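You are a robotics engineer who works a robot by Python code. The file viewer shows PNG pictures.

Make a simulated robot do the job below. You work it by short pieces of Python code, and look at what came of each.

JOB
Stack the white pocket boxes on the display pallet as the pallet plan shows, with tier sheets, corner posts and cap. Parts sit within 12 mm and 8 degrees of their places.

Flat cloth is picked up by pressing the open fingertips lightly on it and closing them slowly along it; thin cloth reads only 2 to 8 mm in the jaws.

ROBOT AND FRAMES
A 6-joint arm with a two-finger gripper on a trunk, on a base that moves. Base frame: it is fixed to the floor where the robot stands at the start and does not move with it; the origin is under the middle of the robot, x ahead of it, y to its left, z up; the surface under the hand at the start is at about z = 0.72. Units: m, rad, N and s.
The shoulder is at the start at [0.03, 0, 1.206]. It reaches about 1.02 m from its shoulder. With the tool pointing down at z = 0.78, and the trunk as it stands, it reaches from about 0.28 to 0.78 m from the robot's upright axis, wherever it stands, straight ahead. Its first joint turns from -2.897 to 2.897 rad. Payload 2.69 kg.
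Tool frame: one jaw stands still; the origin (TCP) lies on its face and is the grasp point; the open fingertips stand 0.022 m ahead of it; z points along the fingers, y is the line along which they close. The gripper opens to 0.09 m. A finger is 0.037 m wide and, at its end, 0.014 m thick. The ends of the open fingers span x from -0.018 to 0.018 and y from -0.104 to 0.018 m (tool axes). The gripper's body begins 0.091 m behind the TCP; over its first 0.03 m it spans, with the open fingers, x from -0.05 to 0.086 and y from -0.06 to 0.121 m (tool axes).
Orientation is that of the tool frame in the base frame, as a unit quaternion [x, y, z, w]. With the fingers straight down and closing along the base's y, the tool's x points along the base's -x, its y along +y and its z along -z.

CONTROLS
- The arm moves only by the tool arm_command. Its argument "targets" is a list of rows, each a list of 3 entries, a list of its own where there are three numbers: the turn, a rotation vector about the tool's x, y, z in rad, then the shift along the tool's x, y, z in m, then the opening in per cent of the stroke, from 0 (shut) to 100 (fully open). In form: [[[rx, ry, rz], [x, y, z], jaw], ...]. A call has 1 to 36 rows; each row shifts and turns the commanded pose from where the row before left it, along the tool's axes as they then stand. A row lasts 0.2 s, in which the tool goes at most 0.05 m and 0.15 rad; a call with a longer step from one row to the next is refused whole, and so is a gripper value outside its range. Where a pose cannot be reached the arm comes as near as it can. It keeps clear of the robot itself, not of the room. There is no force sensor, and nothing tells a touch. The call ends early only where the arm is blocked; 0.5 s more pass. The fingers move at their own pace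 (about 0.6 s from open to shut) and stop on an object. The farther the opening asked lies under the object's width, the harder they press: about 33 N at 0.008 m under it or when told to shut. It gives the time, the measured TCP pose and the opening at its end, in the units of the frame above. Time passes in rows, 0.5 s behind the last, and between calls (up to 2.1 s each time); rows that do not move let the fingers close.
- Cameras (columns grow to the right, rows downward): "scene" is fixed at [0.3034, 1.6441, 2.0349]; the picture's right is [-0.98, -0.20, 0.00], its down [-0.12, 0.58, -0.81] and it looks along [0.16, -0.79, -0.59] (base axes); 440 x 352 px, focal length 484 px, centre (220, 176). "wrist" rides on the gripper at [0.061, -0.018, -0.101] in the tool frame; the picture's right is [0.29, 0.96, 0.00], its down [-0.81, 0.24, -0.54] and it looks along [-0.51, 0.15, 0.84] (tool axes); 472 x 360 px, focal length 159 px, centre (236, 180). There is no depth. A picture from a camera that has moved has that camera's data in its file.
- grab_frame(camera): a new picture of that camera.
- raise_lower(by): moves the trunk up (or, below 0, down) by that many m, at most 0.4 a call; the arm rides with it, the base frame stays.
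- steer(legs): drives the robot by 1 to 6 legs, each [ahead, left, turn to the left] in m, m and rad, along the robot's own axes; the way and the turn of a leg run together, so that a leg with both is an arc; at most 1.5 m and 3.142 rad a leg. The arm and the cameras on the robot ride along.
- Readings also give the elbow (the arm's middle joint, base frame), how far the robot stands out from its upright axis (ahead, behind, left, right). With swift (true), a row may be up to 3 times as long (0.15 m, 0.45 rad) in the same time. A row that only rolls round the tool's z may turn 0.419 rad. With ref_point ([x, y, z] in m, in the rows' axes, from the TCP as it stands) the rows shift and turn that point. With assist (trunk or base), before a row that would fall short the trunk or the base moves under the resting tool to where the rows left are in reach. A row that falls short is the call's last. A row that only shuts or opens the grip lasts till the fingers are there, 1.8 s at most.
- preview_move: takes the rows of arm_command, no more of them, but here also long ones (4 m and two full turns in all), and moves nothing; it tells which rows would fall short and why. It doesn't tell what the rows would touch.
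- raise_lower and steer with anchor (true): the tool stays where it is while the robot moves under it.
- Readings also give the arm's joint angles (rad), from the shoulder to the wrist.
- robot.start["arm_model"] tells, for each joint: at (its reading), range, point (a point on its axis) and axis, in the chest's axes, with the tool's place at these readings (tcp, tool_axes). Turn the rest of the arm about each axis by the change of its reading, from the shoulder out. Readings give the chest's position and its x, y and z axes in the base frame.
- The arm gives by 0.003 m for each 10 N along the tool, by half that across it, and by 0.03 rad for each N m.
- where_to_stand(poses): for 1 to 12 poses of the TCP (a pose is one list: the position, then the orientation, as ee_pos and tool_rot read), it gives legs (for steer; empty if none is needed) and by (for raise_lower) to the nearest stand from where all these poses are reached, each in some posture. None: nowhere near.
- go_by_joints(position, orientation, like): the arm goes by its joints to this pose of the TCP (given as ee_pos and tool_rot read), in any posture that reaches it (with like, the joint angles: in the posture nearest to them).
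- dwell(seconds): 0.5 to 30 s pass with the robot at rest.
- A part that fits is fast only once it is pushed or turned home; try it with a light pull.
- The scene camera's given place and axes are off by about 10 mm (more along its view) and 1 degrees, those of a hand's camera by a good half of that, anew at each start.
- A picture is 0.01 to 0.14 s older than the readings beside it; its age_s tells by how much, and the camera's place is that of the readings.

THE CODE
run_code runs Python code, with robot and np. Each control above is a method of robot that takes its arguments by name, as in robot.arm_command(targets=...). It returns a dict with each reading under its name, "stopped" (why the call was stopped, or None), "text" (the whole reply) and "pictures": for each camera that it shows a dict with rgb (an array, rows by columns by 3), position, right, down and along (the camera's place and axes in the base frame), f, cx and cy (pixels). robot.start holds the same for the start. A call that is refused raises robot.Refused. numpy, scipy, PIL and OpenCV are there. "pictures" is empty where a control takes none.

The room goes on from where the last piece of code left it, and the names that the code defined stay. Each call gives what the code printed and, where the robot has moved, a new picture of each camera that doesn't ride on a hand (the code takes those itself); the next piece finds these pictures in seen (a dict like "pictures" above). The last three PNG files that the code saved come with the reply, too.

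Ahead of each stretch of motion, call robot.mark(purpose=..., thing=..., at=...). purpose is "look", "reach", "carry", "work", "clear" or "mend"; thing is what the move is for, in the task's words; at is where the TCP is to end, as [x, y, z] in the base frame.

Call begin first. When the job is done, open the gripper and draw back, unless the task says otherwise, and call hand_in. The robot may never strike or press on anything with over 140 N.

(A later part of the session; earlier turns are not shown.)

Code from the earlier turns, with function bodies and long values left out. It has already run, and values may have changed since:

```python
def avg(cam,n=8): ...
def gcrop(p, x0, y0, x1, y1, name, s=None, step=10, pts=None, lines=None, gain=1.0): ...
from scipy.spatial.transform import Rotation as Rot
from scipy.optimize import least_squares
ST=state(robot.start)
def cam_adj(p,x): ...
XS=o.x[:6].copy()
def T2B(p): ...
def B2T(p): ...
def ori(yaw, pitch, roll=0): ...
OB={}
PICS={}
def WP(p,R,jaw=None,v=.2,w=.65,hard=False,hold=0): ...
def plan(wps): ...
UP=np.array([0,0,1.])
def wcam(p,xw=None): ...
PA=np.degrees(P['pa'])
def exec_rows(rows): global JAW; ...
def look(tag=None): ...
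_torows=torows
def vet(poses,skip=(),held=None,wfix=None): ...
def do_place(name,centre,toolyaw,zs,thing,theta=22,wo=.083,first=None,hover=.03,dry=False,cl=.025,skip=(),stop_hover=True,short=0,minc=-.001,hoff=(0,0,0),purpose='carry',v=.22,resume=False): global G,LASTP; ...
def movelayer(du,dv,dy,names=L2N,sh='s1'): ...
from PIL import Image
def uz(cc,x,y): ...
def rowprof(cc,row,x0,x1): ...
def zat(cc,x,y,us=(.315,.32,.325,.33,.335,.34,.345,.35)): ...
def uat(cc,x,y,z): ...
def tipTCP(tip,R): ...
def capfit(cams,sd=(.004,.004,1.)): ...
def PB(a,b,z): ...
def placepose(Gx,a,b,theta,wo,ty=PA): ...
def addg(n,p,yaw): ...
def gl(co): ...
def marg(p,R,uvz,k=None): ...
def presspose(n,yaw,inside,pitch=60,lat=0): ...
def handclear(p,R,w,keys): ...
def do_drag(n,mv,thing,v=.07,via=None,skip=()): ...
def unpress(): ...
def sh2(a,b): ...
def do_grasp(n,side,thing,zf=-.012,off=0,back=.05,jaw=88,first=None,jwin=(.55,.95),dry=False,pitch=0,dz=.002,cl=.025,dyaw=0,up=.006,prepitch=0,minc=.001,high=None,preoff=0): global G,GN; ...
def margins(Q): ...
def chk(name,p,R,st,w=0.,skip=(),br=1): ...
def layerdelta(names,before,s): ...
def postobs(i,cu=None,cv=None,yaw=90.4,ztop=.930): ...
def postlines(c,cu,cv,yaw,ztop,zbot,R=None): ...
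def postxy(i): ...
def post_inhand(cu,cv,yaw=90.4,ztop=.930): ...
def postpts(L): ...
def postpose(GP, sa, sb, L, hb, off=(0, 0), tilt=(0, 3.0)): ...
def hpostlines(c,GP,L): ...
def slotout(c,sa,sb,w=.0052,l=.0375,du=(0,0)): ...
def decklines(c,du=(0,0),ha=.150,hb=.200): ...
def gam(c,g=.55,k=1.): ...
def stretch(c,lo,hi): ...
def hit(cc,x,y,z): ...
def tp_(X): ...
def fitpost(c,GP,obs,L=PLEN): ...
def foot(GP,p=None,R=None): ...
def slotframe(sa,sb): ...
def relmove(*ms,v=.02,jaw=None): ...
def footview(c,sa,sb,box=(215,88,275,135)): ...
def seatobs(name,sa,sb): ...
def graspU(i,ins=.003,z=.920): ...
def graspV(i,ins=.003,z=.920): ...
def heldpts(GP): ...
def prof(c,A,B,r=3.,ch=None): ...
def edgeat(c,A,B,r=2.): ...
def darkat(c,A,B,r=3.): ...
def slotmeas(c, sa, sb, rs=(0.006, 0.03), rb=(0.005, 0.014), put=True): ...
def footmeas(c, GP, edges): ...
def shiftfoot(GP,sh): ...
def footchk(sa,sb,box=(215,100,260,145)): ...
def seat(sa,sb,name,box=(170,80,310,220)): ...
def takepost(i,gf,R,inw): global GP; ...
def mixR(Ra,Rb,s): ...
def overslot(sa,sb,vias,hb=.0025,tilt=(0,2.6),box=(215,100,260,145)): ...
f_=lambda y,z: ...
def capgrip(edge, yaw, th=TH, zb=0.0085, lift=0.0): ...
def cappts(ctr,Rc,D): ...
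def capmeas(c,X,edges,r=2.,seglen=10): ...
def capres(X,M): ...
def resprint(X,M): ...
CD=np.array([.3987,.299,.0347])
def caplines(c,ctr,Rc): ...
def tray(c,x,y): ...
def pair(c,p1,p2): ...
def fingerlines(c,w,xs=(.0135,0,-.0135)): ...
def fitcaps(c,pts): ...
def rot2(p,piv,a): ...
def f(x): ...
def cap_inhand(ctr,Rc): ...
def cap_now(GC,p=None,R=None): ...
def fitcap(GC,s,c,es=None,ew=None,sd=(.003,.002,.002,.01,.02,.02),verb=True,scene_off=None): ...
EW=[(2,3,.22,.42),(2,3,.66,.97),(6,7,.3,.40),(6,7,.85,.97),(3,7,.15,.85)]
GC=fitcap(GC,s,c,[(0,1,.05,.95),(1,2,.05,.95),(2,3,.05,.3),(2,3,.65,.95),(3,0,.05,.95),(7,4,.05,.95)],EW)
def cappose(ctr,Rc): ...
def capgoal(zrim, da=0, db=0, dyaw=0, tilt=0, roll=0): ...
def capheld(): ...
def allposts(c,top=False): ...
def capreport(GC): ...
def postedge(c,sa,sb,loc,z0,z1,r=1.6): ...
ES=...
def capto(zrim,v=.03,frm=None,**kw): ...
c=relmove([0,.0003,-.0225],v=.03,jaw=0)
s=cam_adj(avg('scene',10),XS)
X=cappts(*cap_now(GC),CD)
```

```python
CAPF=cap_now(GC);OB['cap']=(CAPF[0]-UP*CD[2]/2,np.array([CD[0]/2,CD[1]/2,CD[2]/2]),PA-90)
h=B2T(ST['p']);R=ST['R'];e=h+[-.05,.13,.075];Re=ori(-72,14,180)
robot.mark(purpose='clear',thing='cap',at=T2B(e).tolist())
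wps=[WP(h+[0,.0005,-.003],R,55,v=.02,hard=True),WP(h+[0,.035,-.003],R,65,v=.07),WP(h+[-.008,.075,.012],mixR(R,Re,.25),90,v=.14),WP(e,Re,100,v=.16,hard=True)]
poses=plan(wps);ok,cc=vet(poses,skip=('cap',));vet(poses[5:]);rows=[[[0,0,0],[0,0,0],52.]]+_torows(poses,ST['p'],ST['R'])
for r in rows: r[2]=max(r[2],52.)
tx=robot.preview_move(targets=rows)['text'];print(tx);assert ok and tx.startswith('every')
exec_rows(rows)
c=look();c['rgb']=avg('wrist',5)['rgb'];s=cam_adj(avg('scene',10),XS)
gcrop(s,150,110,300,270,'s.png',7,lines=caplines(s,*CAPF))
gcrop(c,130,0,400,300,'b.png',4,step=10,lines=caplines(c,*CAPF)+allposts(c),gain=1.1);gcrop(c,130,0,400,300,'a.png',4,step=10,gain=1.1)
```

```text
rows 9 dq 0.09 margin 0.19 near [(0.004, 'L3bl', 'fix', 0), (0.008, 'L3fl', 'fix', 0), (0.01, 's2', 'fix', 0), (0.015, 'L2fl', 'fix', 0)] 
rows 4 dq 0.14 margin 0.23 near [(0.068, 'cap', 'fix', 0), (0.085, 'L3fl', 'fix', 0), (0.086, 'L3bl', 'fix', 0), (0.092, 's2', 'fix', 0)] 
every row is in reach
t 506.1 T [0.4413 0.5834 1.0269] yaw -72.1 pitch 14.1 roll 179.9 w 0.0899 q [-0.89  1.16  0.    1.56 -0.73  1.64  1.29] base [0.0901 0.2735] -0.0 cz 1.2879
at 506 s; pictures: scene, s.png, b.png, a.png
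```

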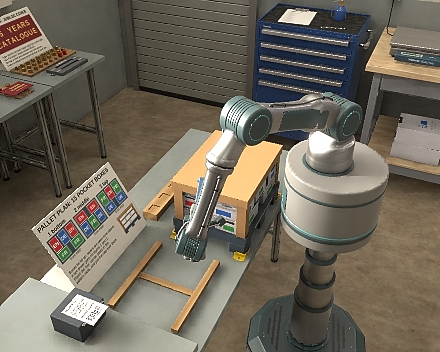

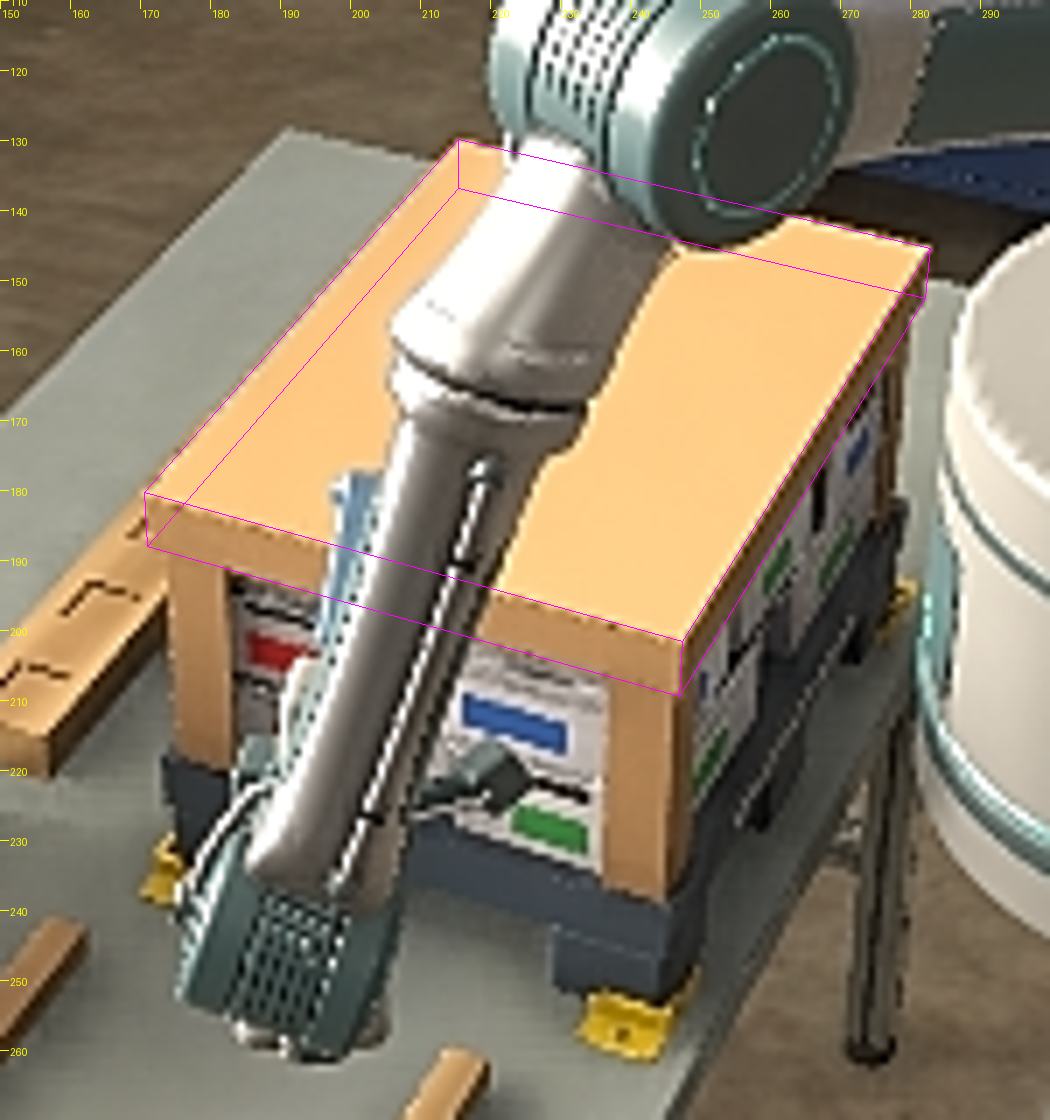

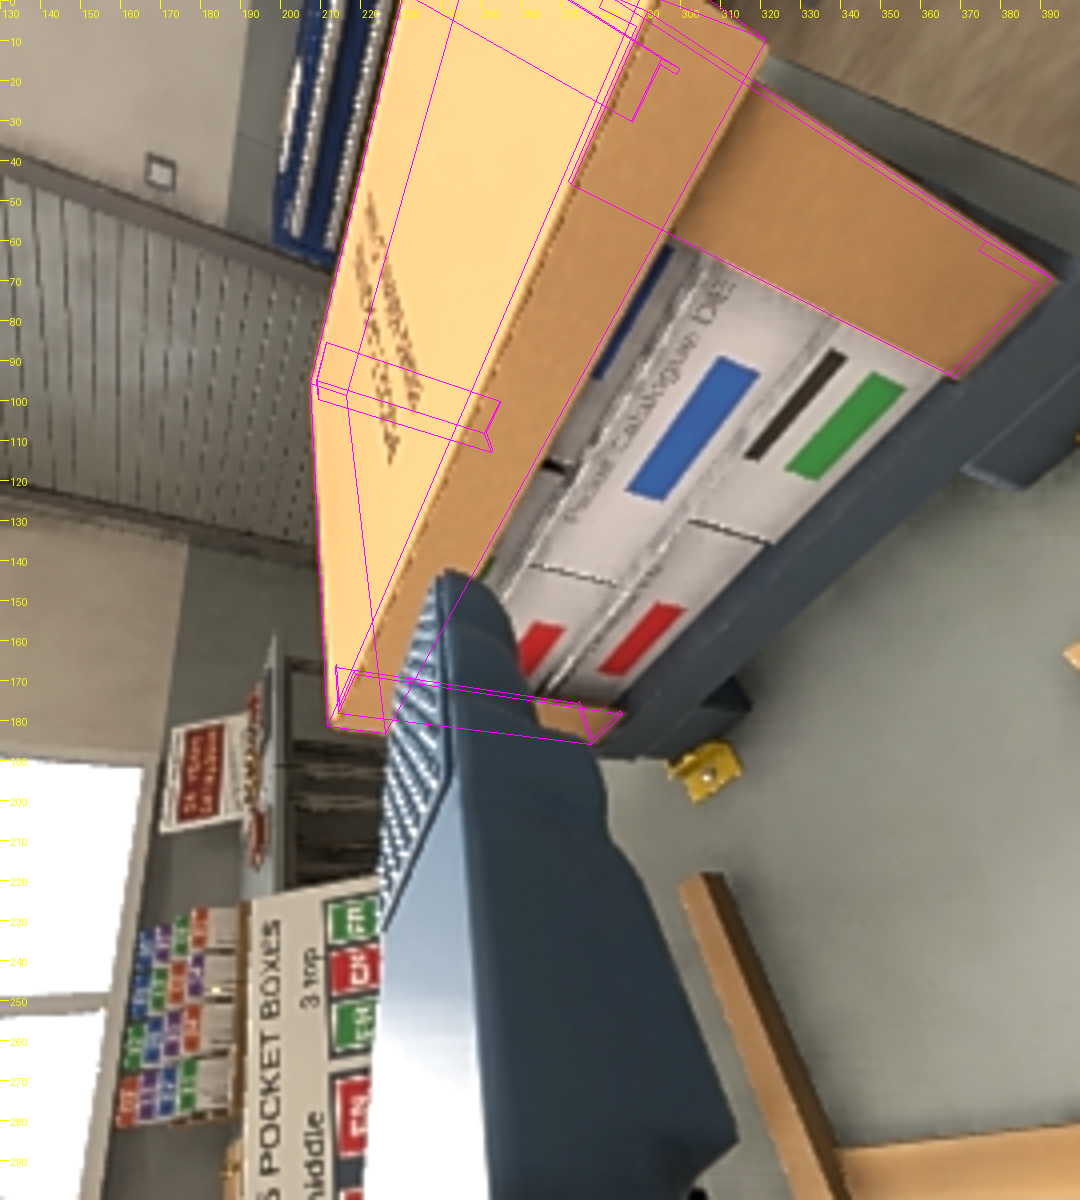

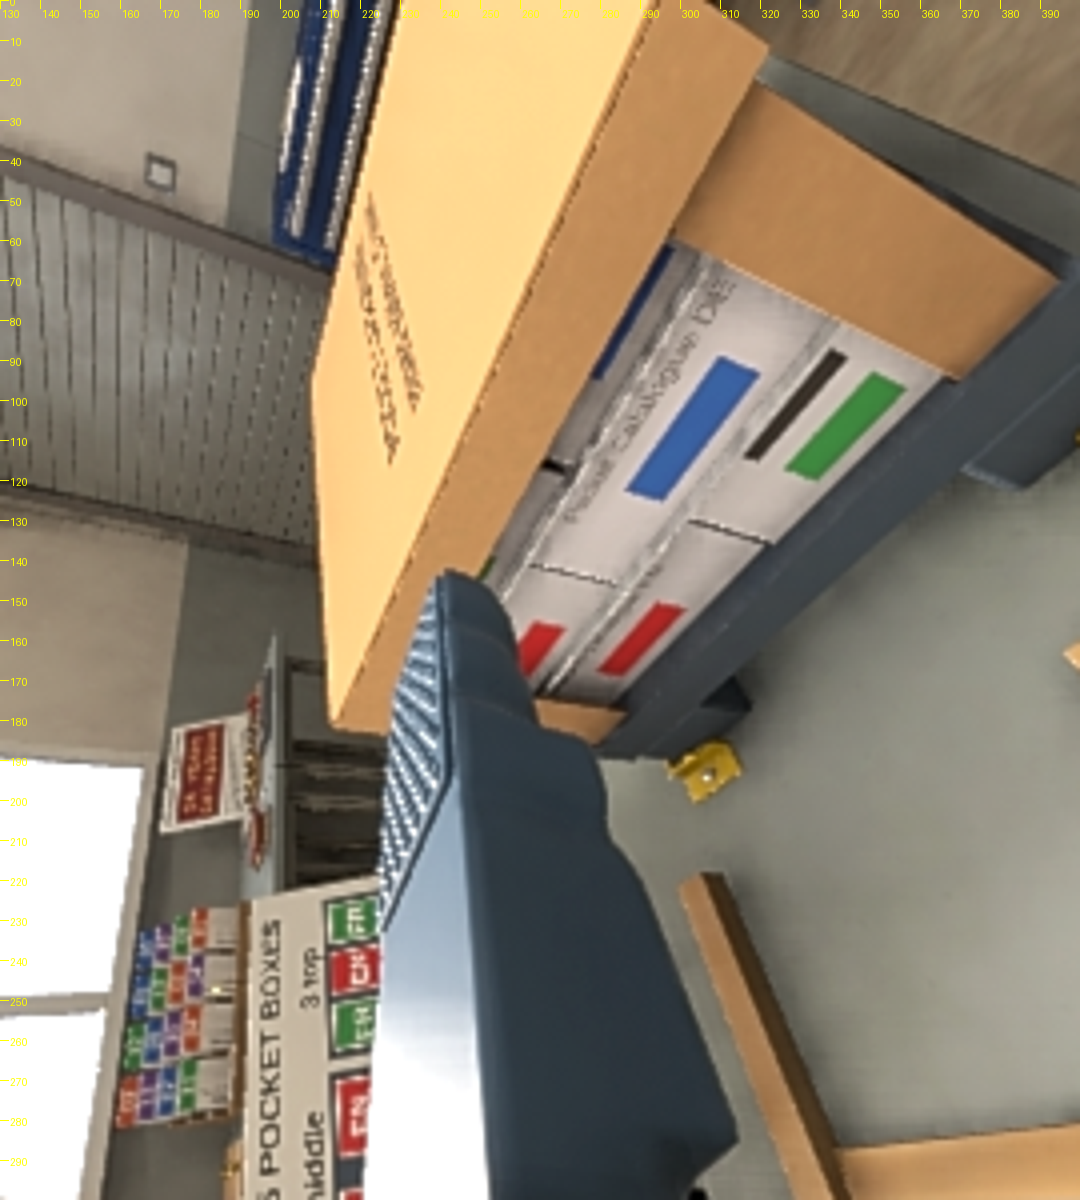

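```python
X=cappts(*CAPF,CD)
Ms=capmeas(s,X,[(1,2,.03,.97),(2,3,.03,.33),(2,3,.72,.97),(0,1,.72,.98),(0,1,.01,.08),(3,0,.03,.97)],r=1.6);Mw=capmeas(c,X,[(0,1,.03,.7),(3,0,.05,.95),(6,7,.06,.5)],r=1.8)
def f(x):
    X=cappts(CAPF[0]+x[:3],Rot.from_rotvec(x[3:]).as_matrix()@CAPF[1],CD);return np.r_[capres(X,Ms)/.3,capres(X,Mw)/.4,x/[.005,.005,.005,.03,.03,.03]]
x=least_squares(f,np.zeros(6),loss='soft_l1',x_scale=.001).x;Rf=Rot.from_rotvec(x[3:]).as_matrix()@CAPF[1];cf=CAPF[0]+x[:3]
print('cap on pallet',tp_(cf),'top z %.4f'%cf[2],'tilt %.2f'%np.degrees(np.arccos(Rf[2,2])),'yaw %.2f'%(np.degrees(np.arctan2(Rf[1,0],Rf[0,0]))-PA+90),'corner tops',np.round(cappts(cf,Rf,CD)[:4,2],4))
a=robot.start['pictures']['scene']['rgb'];Image.fromarray(np.hstack([a,s['rgb']])).resize((1760,704),Image.BICUBIC).save('s.png')
print(ST['w'])
```

```text
cap on pallet [ 0.0015 -0.0015] top z 0.9841 tilt 0.16 yaw 0.24 corner tops [0.9846 0.9846 0.9835 0.9836]
0.0899
at 506 s; pictures: s.png
```

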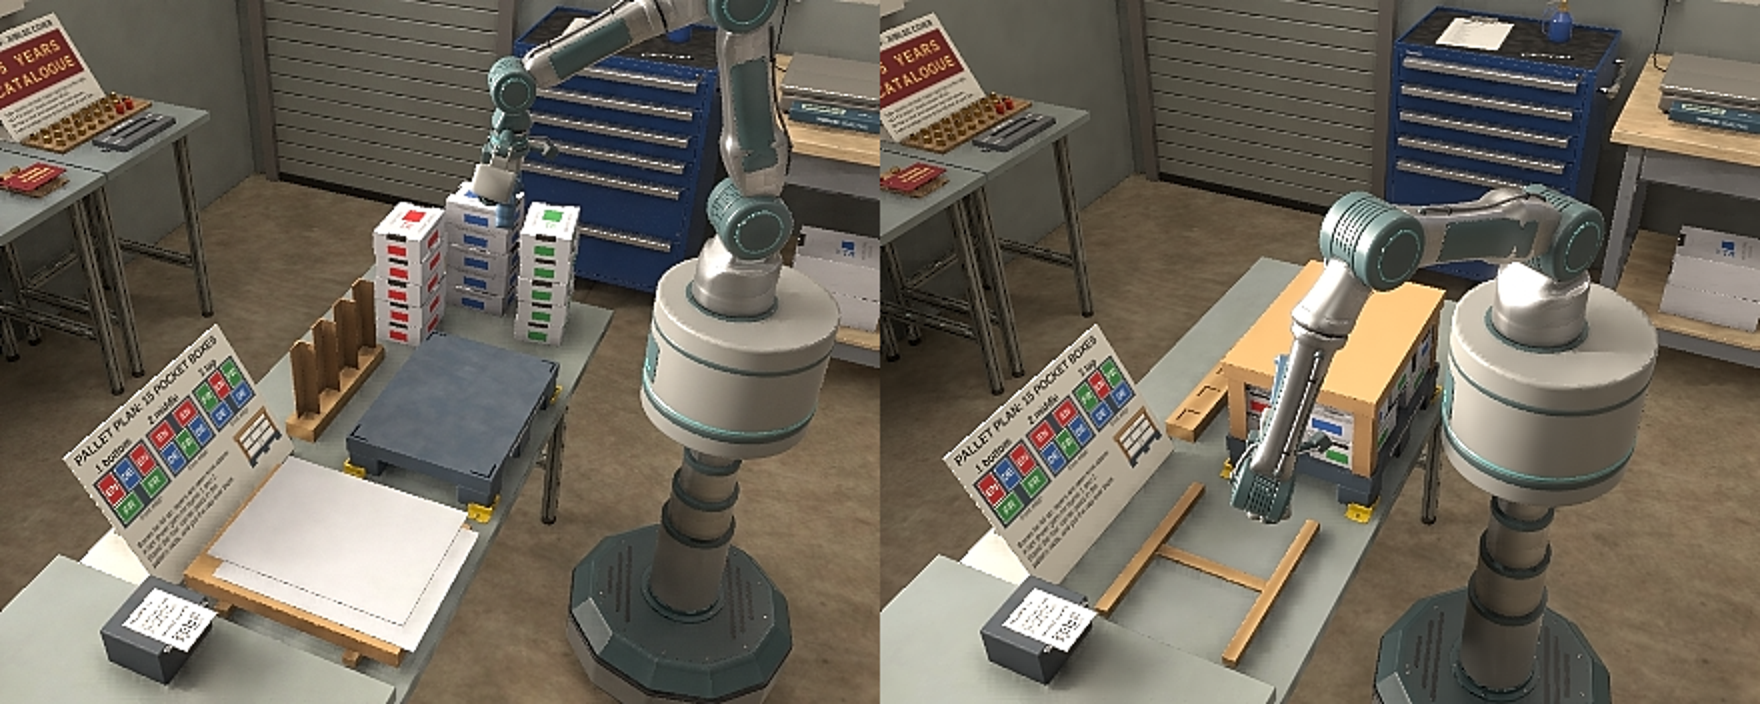

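```python
im=Image.fromarray(wcam(PICS[[k for k in PICS if k.startswith('w')][-8]])['rgb'])
ks=[k for k in PICS if k.startswith('w')];k=[k for k in ks[-14:] if abs(PICS[k]['st']['p'][2]-1.015)<.003][0]
Image.fromarray(PICS[k]['rgb'][20:170,230:380]).resize((1050,1050),Image.LANCZOS).rotate(-62,Image.BICUBIC,expand=False).save('a.png')
Image.fromarray(s['rgb'][285:345,45:115]).resize((980,840),Image.LANCZOS).save('b.png')
```

```text
at 506 s; pictures: a.png, b.png
```

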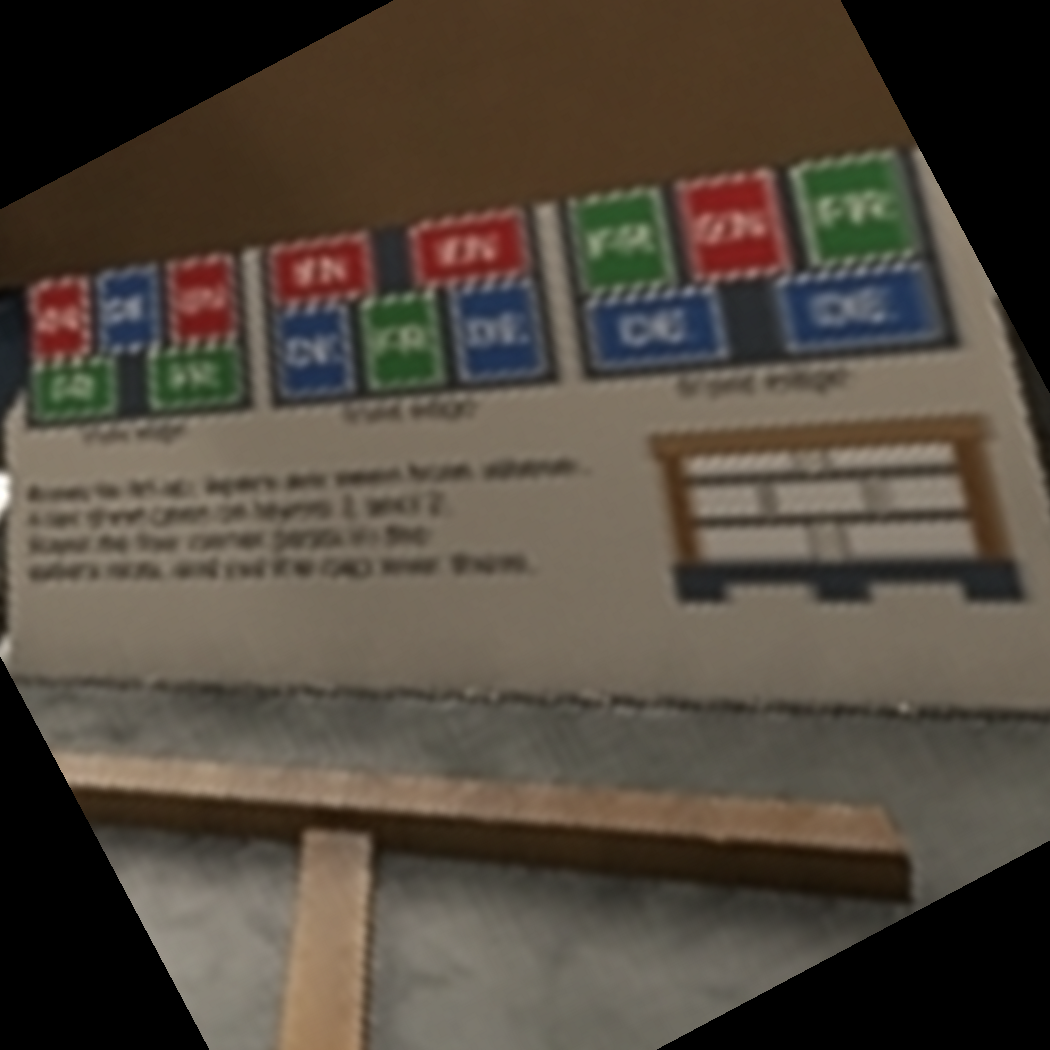

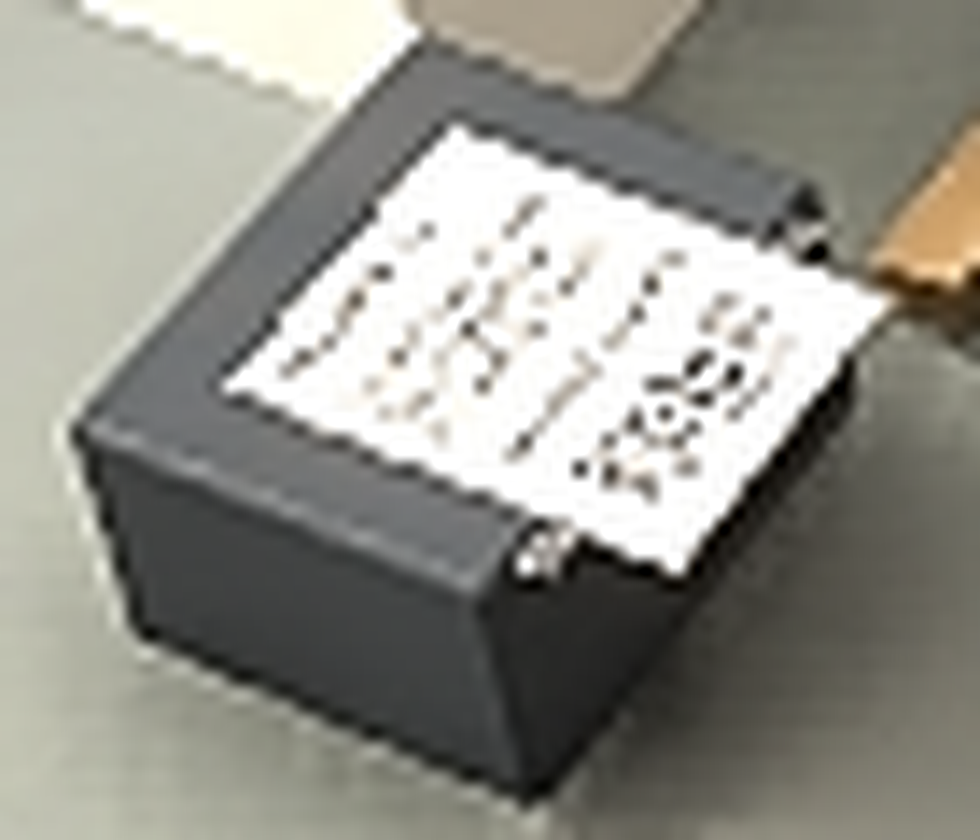

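Request:
hand_in()

```text
Handed in.
```

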